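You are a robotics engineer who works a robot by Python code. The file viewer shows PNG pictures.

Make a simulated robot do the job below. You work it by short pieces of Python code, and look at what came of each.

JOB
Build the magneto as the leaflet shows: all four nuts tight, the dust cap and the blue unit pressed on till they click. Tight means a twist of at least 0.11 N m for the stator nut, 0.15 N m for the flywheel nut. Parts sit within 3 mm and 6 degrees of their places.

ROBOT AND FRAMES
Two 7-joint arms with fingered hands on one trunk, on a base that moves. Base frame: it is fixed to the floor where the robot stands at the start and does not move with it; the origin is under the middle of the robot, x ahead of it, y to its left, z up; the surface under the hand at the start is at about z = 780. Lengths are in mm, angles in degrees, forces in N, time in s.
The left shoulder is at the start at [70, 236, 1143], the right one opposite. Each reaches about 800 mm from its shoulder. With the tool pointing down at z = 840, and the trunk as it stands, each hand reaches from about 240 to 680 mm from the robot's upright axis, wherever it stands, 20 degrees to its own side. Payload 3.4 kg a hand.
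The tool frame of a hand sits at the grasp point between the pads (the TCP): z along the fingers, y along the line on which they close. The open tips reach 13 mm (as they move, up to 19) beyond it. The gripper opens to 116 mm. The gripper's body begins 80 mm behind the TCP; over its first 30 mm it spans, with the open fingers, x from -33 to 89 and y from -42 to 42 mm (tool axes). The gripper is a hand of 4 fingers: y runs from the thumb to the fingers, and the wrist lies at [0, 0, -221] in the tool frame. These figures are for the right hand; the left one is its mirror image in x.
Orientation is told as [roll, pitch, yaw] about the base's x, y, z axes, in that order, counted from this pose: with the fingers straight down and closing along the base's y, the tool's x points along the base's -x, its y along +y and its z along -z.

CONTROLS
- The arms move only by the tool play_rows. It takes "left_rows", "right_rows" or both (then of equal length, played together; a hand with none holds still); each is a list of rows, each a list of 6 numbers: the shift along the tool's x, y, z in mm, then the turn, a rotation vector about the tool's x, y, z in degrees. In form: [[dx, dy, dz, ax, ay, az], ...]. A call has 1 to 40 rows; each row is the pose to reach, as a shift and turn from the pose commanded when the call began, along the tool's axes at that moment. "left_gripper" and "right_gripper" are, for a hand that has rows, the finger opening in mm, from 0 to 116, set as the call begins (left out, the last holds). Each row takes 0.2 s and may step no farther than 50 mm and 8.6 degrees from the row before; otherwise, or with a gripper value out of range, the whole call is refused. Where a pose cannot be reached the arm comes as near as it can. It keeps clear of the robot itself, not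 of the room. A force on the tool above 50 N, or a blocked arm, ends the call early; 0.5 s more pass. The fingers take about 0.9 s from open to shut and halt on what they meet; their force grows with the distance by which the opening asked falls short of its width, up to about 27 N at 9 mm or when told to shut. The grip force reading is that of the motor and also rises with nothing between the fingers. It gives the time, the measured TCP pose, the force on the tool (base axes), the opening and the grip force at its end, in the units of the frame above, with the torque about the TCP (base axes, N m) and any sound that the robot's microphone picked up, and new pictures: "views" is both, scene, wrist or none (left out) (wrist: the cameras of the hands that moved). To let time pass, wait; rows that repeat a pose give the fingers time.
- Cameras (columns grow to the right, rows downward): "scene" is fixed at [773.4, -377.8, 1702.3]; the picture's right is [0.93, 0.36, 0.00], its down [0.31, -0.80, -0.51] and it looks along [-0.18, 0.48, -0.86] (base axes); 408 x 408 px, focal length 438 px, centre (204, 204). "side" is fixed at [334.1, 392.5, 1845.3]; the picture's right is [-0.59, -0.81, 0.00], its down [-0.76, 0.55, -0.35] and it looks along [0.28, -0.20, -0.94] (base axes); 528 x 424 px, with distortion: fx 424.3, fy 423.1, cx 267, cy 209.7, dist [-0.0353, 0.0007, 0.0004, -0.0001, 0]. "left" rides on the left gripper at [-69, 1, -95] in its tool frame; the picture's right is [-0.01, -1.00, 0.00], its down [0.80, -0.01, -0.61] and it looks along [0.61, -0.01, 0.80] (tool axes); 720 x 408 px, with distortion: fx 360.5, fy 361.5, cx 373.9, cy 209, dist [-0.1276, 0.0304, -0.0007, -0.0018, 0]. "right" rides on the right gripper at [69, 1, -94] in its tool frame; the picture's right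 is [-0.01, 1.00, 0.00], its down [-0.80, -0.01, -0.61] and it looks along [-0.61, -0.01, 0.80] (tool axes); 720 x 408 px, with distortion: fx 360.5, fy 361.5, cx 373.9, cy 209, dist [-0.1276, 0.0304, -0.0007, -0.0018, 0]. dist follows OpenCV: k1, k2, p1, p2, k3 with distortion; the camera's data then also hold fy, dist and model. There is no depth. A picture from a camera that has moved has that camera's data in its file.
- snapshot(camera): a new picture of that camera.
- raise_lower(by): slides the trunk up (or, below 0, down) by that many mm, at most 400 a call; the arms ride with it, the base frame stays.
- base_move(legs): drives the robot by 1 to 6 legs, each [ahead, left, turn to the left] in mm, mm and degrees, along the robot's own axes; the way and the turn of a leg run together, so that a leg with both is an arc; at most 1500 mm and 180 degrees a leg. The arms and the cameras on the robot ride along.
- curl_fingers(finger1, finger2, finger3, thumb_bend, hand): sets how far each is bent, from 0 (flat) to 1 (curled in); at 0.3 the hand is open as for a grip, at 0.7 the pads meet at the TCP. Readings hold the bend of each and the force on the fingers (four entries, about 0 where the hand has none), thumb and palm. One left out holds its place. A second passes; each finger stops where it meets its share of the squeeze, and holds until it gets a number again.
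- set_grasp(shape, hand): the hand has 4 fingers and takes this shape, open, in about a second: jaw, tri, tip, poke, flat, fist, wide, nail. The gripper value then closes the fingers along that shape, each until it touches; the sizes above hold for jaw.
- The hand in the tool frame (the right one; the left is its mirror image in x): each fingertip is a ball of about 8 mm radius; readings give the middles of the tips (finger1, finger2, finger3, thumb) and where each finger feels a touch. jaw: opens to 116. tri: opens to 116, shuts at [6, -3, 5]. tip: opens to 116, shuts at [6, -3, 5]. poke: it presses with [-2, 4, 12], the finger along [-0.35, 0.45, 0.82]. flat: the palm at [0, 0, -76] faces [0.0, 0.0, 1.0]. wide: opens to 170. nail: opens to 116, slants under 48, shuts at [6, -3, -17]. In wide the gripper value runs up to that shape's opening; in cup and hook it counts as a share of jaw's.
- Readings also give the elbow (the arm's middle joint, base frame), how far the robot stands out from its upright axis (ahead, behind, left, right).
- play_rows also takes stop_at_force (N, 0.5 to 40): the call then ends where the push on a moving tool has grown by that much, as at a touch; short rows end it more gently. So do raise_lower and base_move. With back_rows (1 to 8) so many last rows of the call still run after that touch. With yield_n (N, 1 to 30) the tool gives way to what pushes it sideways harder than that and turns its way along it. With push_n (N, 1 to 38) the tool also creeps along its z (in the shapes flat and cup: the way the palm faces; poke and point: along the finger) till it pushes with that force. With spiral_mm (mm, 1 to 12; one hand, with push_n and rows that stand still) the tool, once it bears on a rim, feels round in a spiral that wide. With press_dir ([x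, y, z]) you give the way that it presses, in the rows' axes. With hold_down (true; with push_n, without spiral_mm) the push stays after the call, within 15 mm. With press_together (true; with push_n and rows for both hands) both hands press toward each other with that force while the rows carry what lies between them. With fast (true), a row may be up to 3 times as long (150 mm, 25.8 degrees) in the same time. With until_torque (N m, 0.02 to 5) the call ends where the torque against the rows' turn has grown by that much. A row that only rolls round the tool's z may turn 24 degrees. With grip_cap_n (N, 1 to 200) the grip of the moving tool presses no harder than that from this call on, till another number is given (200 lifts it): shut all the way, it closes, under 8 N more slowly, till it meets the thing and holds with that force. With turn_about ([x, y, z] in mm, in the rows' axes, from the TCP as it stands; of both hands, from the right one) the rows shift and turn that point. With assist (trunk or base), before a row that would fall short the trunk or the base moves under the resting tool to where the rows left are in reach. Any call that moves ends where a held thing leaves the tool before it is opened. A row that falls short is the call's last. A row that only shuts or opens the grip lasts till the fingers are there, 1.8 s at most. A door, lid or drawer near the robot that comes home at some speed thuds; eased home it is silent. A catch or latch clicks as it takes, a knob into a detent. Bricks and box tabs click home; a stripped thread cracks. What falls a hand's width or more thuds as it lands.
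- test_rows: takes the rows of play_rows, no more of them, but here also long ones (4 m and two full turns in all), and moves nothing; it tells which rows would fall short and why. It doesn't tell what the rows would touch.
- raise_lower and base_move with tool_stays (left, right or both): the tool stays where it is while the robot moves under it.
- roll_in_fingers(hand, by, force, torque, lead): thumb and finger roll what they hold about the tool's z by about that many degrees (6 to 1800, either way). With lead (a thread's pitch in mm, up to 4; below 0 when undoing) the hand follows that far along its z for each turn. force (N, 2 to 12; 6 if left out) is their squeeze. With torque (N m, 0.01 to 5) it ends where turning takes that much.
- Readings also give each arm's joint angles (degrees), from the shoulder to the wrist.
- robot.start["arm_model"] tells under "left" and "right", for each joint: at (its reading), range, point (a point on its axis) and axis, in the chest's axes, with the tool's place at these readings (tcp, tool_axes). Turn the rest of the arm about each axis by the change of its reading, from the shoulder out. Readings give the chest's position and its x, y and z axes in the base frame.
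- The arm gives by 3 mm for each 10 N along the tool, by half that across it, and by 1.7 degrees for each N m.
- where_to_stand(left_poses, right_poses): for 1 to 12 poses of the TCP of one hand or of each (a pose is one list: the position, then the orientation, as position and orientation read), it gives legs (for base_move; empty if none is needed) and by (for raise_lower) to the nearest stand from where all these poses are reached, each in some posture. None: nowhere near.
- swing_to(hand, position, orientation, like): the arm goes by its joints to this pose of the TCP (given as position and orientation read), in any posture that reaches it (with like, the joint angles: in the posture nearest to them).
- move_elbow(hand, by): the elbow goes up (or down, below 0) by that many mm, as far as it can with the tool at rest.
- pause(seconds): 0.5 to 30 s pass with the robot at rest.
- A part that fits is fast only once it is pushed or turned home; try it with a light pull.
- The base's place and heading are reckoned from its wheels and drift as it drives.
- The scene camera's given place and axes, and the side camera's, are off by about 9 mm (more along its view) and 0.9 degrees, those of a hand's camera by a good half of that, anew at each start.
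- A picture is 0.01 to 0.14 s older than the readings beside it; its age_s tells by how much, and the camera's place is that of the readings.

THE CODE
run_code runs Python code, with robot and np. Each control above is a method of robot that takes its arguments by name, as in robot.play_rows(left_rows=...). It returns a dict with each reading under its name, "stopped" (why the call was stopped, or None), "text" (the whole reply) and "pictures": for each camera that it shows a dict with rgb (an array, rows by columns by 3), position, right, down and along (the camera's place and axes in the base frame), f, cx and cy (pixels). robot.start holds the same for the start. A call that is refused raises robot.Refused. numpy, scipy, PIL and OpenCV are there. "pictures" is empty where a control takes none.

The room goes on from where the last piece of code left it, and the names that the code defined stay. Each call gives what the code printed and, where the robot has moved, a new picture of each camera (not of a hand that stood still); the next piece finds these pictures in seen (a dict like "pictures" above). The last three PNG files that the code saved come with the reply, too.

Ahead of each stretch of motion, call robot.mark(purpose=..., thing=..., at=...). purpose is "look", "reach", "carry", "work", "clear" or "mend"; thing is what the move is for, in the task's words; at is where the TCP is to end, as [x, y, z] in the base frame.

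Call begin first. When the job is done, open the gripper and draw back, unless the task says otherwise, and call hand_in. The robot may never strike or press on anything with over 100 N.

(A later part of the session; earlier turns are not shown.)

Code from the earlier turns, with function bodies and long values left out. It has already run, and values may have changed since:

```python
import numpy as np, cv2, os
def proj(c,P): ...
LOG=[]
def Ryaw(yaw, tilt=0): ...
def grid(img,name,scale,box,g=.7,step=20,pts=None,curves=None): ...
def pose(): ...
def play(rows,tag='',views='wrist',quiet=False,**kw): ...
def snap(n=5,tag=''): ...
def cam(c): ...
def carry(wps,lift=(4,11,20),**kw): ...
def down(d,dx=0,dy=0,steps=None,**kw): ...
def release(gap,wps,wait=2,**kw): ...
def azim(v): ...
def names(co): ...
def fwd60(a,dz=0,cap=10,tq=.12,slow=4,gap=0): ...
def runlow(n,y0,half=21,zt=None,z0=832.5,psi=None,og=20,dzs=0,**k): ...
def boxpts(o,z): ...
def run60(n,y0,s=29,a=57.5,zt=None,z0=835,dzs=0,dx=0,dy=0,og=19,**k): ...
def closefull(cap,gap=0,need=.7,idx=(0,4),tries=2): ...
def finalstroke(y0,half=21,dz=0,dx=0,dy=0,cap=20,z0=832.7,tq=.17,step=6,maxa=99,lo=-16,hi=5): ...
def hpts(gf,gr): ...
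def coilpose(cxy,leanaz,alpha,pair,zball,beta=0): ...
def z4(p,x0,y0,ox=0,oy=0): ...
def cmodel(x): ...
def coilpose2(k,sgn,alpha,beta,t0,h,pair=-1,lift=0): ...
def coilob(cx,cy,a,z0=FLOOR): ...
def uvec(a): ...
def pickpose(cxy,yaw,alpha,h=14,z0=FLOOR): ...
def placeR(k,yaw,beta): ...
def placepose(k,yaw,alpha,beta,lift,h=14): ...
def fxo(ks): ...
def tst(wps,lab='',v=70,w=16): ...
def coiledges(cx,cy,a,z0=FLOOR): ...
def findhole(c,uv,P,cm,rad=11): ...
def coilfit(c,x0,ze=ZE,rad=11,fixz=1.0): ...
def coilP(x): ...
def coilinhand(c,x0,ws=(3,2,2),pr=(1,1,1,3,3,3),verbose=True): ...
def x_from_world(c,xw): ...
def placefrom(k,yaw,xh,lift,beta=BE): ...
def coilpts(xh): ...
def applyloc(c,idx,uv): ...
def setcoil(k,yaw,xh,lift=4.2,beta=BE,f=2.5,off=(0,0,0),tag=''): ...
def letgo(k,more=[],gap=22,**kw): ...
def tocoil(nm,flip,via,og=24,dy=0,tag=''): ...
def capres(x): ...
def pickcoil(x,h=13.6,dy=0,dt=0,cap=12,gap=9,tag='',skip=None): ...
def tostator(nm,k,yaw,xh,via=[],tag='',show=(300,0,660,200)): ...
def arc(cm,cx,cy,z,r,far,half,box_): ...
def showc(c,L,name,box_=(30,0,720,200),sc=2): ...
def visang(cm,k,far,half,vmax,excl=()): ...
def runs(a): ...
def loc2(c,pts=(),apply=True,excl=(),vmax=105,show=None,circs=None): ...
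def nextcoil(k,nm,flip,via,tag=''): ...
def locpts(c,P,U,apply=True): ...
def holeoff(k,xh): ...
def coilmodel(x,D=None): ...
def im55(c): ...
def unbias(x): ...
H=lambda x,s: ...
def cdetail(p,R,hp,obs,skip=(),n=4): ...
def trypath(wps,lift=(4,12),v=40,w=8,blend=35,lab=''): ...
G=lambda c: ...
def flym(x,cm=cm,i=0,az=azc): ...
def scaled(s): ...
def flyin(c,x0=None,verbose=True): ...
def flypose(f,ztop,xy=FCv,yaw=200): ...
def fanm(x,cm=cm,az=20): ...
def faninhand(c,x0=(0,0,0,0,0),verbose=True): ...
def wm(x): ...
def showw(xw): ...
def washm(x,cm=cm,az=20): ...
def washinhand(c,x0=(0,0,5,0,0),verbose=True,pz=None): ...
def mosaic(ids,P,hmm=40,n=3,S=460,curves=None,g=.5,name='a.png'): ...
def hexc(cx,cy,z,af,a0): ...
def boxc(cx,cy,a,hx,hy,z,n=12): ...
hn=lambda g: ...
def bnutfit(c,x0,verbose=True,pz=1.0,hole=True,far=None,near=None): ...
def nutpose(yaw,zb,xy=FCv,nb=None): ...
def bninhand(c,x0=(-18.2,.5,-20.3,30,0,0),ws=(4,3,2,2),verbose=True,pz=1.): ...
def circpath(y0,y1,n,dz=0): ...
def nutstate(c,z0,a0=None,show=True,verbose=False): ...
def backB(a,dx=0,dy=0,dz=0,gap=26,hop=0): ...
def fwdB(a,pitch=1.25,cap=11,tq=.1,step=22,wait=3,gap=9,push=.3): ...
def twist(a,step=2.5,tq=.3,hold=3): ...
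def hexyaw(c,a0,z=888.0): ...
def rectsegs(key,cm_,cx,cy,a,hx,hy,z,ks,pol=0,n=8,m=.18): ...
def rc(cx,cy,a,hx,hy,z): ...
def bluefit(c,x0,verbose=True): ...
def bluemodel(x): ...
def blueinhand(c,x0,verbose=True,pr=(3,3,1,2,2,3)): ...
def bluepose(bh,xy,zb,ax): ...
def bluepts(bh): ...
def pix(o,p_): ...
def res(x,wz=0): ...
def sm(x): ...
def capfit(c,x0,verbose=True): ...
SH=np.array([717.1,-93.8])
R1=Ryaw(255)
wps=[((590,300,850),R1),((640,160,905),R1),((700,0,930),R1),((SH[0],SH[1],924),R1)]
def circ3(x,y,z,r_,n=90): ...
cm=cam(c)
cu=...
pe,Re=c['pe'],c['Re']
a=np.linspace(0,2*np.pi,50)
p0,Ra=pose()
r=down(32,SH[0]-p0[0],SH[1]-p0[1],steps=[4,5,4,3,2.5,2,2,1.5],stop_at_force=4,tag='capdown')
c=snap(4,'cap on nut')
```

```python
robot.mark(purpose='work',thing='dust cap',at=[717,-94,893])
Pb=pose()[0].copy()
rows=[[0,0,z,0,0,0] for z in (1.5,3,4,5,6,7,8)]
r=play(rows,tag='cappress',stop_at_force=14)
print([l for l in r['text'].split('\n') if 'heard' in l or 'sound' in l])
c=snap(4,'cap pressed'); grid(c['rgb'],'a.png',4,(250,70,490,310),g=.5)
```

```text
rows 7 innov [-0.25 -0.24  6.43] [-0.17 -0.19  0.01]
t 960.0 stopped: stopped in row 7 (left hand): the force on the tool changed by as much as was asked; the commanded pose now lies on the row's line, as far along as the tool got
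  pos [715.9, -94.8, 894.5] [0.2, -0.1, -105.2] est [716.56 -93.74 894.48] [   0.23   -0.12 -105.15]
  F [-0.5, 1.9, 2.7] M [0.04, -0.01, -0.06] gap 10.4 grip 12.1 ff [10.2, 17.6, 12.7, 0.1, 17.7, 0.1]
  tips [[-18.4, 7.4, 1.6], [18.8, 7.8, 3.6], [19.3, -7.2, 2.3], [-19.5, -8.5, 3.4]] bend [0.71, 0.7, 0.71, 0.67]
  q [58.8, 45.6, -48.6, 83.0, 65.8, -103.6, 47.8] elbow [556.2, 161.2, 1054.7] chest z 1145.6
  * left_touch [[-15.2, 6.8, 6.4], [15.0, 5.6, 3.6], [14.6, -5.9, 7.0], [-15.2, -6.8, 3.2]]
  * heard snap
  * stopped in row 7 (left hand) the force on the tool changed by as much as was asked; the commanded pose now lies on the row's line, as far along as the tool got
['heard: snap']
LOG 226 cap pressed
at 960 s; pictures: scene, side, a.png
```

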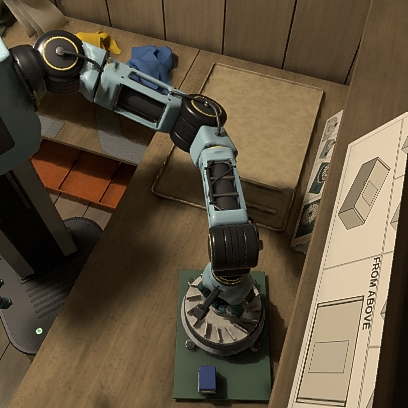

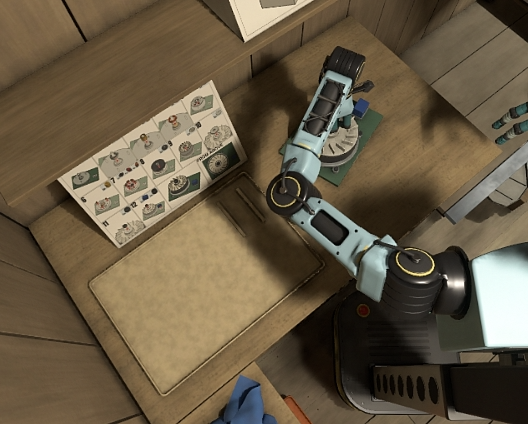

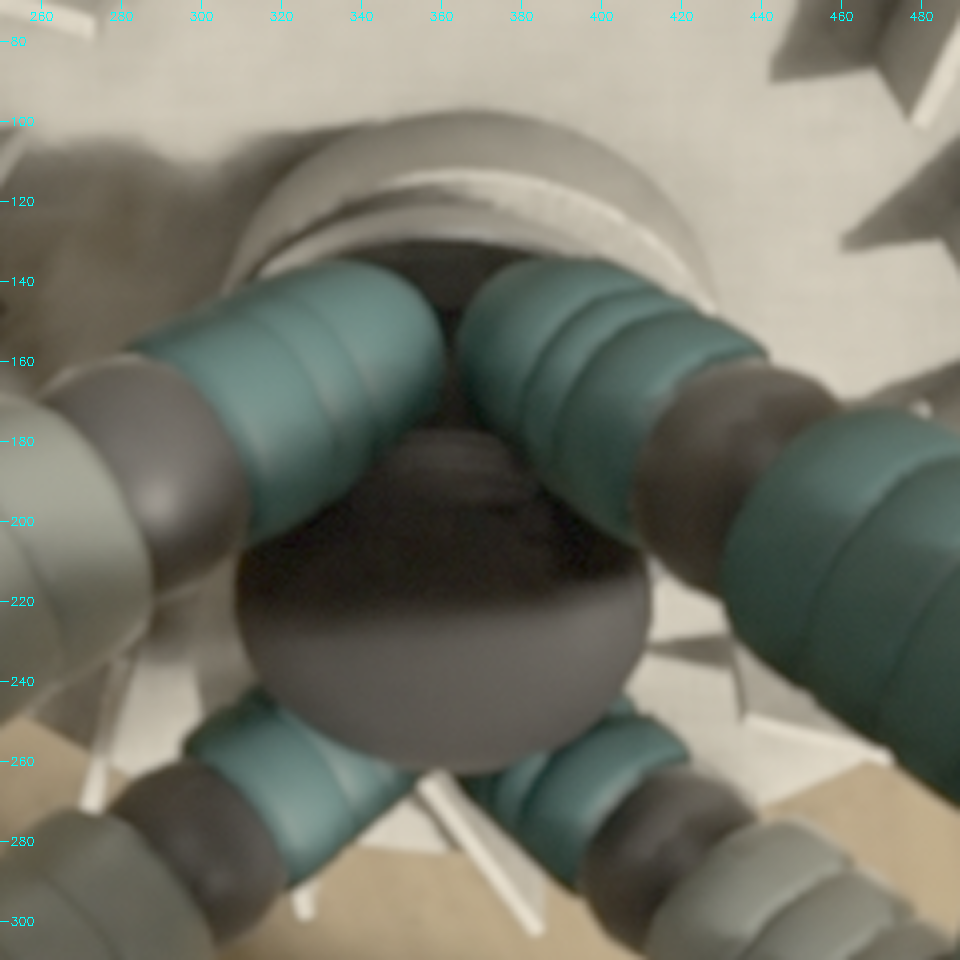

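```python
rows=[[0,0,-z,0,0,0] for z in (1,1.8,2.5,2.5,2.5)]
r=play(rows,tag='cappull')
print([l for l in r['text'].split('\n') if 'heard' in l or 'sound' in l])
c=snap(4,'cap pulled'); grid(c['rgb'],'a.png',4,(250,70,490,310),g=.5)
```

```text
rows 5 innov [ 0.    0.01 -2.19] [ 0.02  0.01 -0.  ]
t 961.6 stopped: None
  pos [715.9, -94.8, 894.8] [0.2, -0.1, -105.2] est [716.56 -93.73 895.88] [   0.22   -0.11 -105.15]
  F [0.0, 2.2, -3.2] M [0.03, 0.01, -0.02] gap 10.1 grip 12.2 ff [10.4, 18.2, 12.6, 0.0, 17.3, 0.0]
  tips [[-18.4, 7.4, 1.6], [18.8, 7.8, 3.6], [19.2, -7.2, 3.0], [-19.5, -8.5, 3.4]] bend [0.71, 0.7, 0.71, 0.67]
  q [58.8, 45.7, -48.5, 83.3, 65.8, -103.8, 48.0] elbow [554.3, 160.7, 1055.5] chest z 1145.4
  * left_mean force [0.1, 2.46, -2.02]
  * left_touch [[-14.9, 7.2, 7.0], [15.3, 6.3, 3.0], [14.7, -6.0, 6.5], [-14.1, -6.8, 3.4]]
  * right_mean force [-0.18, 0.04, 0.28]
[]
LOG 227 cap pulled
at 962 s; pictures: scene, side, a.png
```

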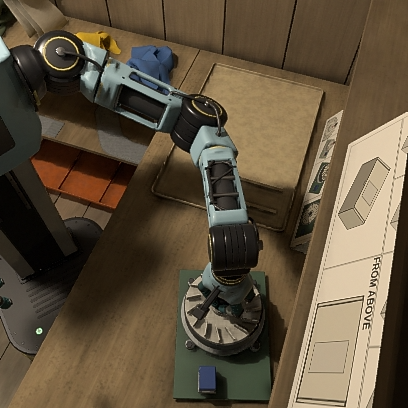

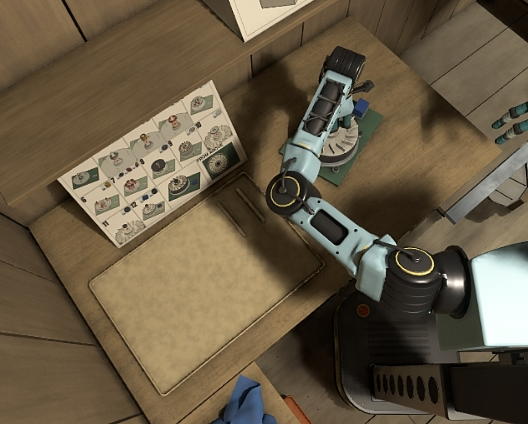

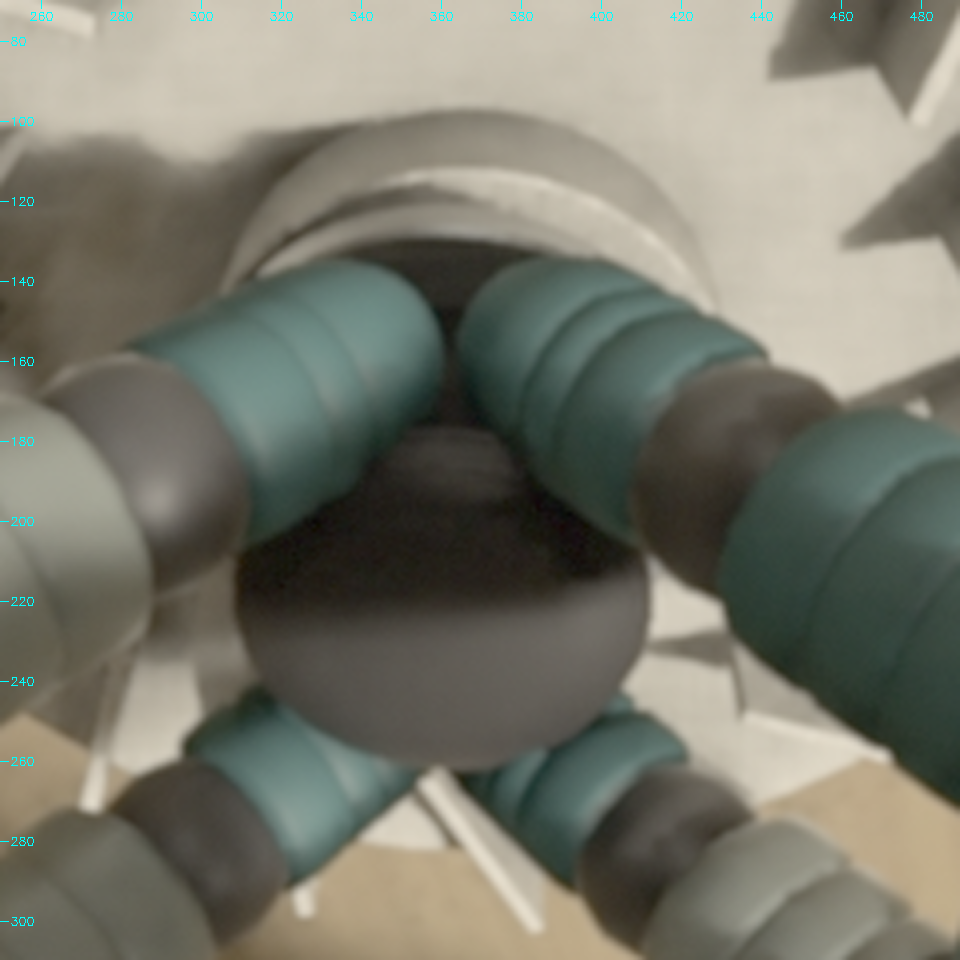

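```python
robot.mark(purpose='clear',thing='dust cap',at=[590,30,990])
p0,Ra=pose()
r=release(60,[((p0[0],p0[1],925),Ra),((p0[0]-8,p0[1],955),Ra)],wait=2,v=25,w=8,blend=15,tag='caprelease',grip_cap_n=200)
c=snap(5,'cap released'); cm=cam(c)
cu=[proj(cm,circ3(*SH,870.5,24.85,60)),proj(cm,circ3(*SH,852.6,78.4,200)),proj(cm,circ3(*SH,877,16.2,40)),proj(cm,circ3(*SH,895.5,16.2,40))]
grid(c['rgb'],'a.png',5,(280,20,460,200),g=.5,curves=cu); grid(c['rgb'],'b.png',5,(280,20,460,200),g=.5)
```

```text
rows 6 innov [ 1.06 -0.04  0.16] [0.44 0.17 0.01]
t 964.0 stopped: None
  pos [709.4, -93.8, 955.6] [0.0, 0.3, -105.1] est [708.91 -93.74 955.05] [   0.13    0.02 -105.15]
  F [1.1, 0.1, 0.0] M [-0.01, -0.01, -0.01] gap 60.2 grip 0.1 ff [0.0, 0.0, 0.0, 0.0, 0.0, 0.0]
  tips [[-19.2, 39.0, 4.4], [19.2, 38.3, 3.7], [19.3, -38.0, 5.1], [-18.5, -37.5, 4.1]] bend [0.49, 0.49, 0.49, 0.49]
  q [69.6, 47.9, -54.4, 85.0, 73.7, -108.3, 51.5] elbow [565.4, 162.7, 1091.0] chest z 1145.8
LOG 228 cap released
at 964 s; pictures: scene, left, side, a.png, b.png
```

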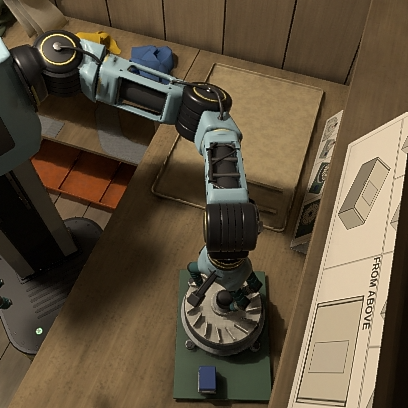

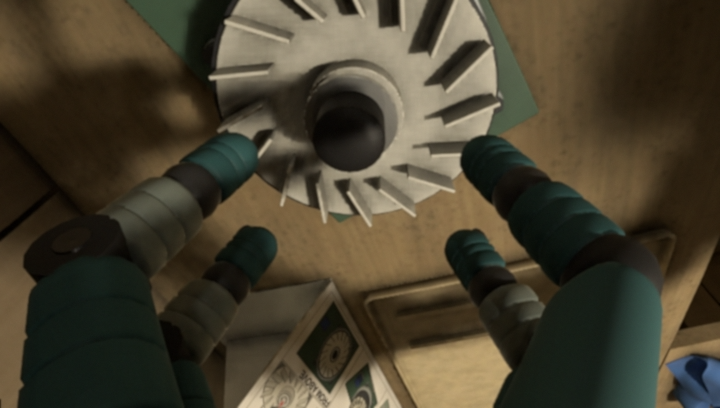

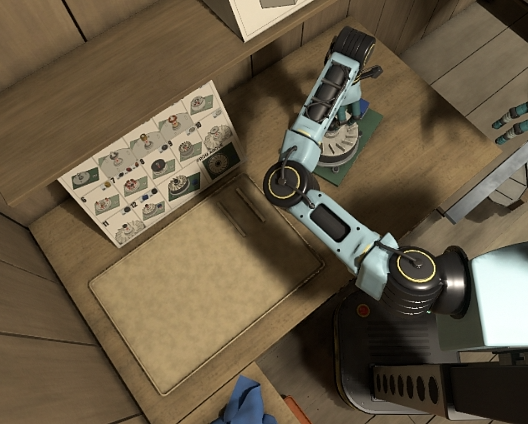

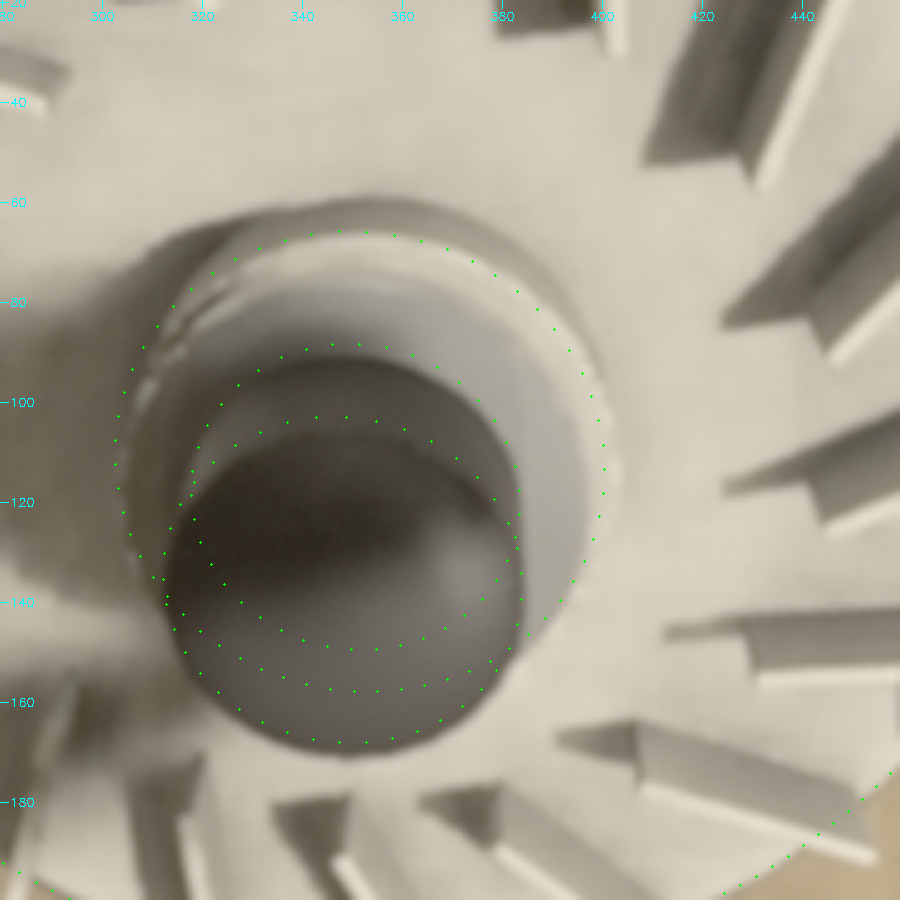

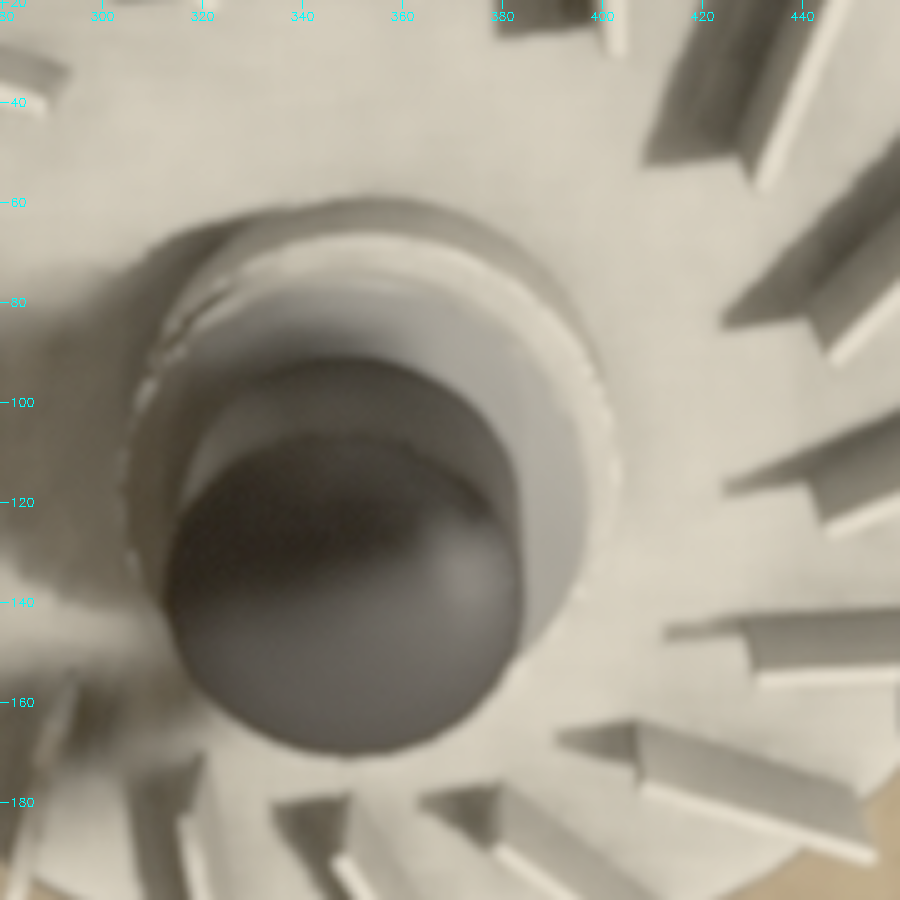

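```python
p0,Ra=pose()
for tgt in [(560,110,1000),(580,80,990)]:
    ok=trypath([((680,-60,975),Ra),(tgt,Ra)],lift=(),v=40,lab=str(tgt))
    if ok: break
robot.mark(purpose='clear',thing='magneto',at=list(tgt))
r=carry([((680,-60,975),Ra),(tgt,Ra)],lift=(),v=40,w=8,blend=30,tag='withdraw',left_gripper=100,views='both')
def avg(camname,n=6):
    ims=[robot.snapshot(camera=camname)['pictures'][camname]['rgb'].astype(np.float32) for i in range(n)]
    return np.mean(ims,0)
sc=avg('scene'); sd=avg('side')
grid(sc,'a.png',6,(160,255,290,408),g=.7,step=0); grid(sd,'b.png',7,(265,70,395,195),g=.7,step=0); grid(sd,'c.png',2,(0,0,528,424),g=.7,step=0)
```

```text
(560, 110, 1000) 9 every row is in reach
rows 9 innov [ 0.62 -1.39  0.01] [0.2  0.1  0.03]
t 966.3 stopped: None
  pos [560.4, 108.5, 1000.0] [0.0, 0.2, -105.1] est [ 560.25  109.44 1000.  ] [   0.07    0.08 -105.14]
  F [0.4, 0.4, 0.2] M [0.01, -0.03, 0.01] gap 99.1 grip 0.1 ff [0.0, 0.0, 0.0, 0.0, 0.0, 0.0]
  tips [[-19.6, 57.9, 4.9], [18.8, 58.4, 4.4], [19.3, -57.8, 4.7], [-19.3, -58.1, 4.3]] bend [0.35, 0.36, 0.36, 0.36]
  q [65.8, 109.3, -52.3, 135.9, 105.9, -94.6, 51.2] elbow [410.6, 373.2, 1189.6] chest z 1146.0
at 966 s; pictures: scene, left, side, a.png, b.png, c.png
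```

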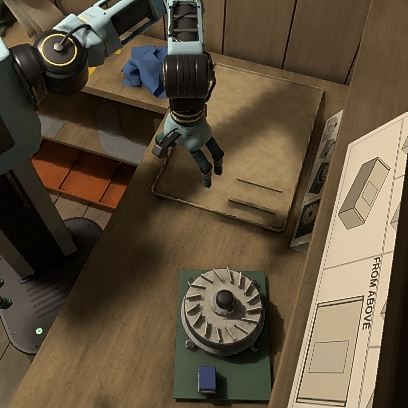

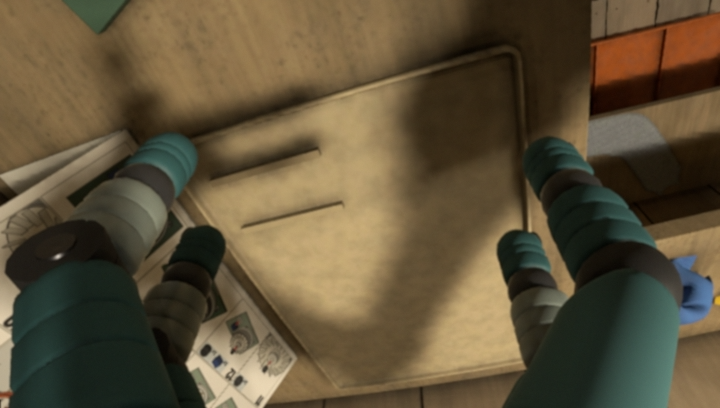

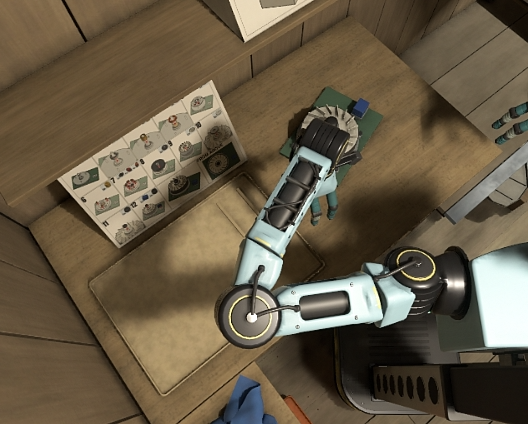

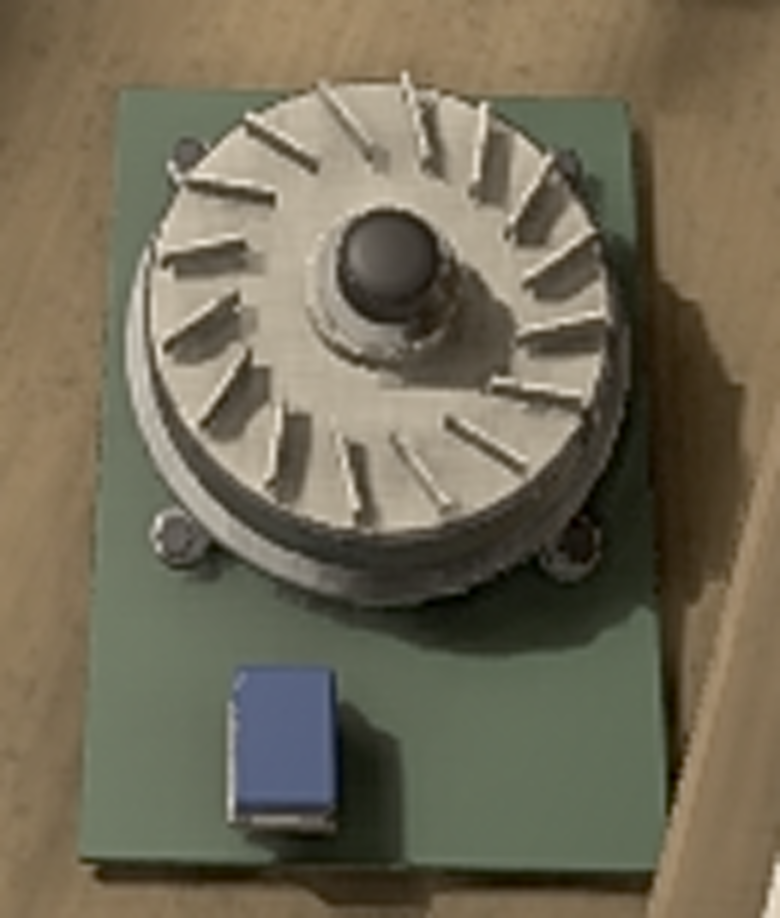

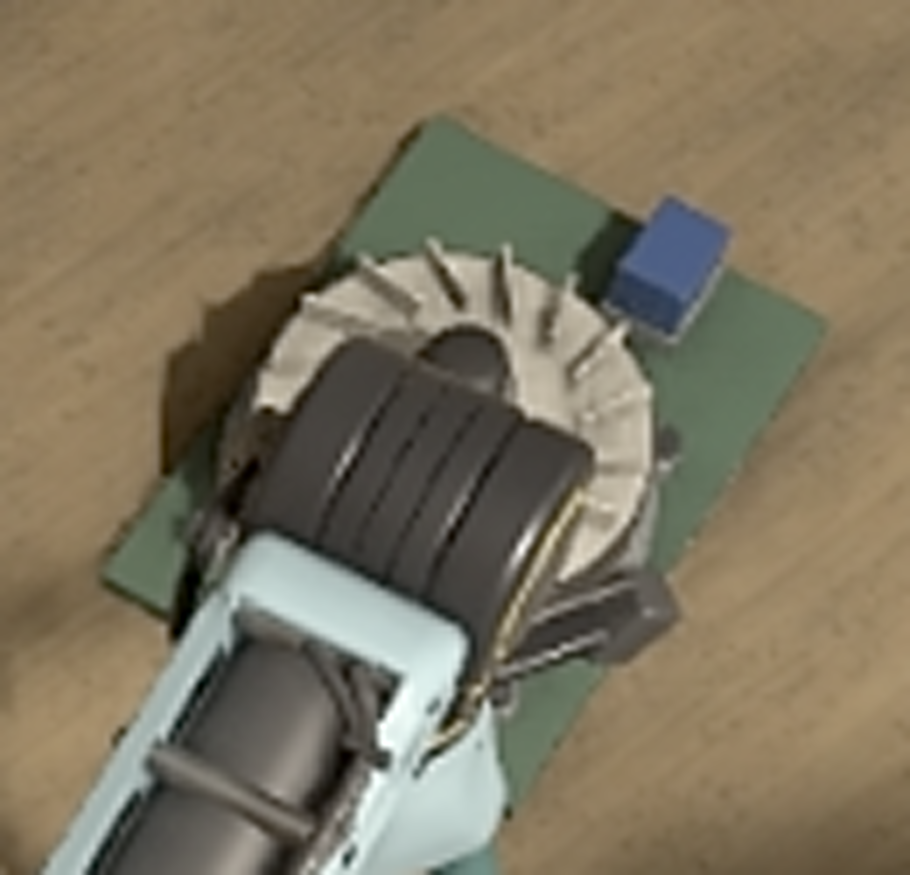

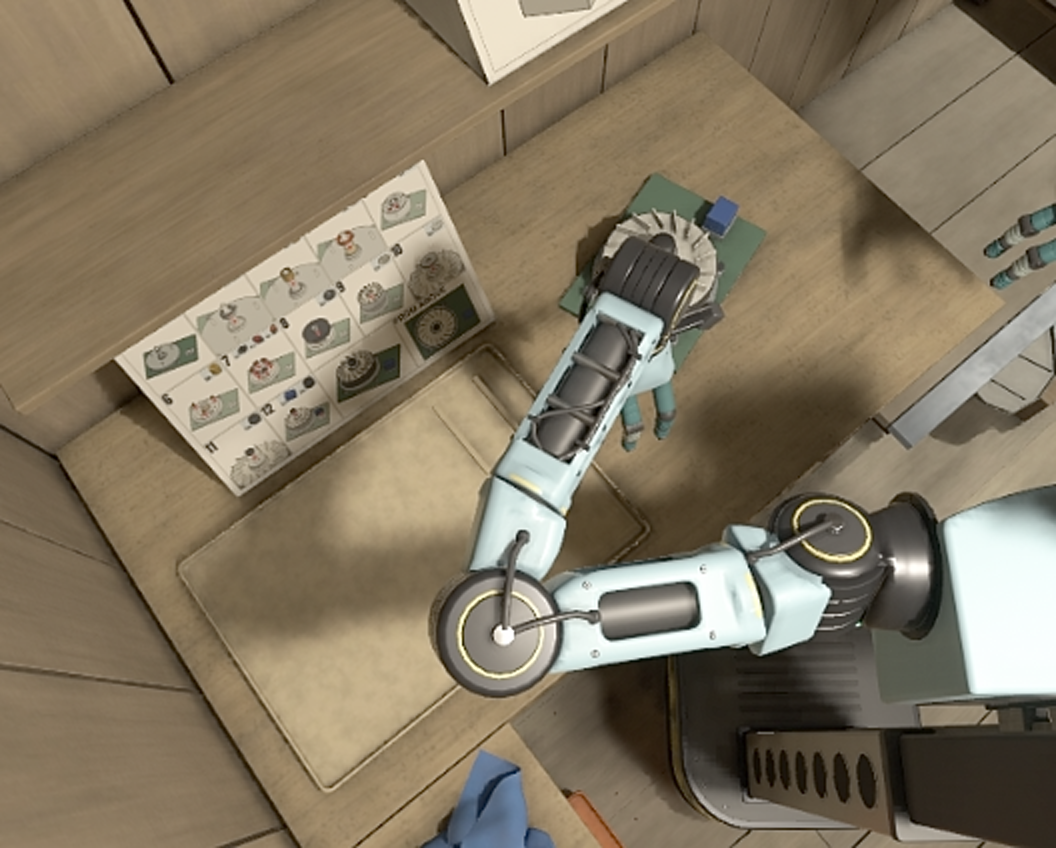

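Request:
hand_in()

```text
Handed in.
```

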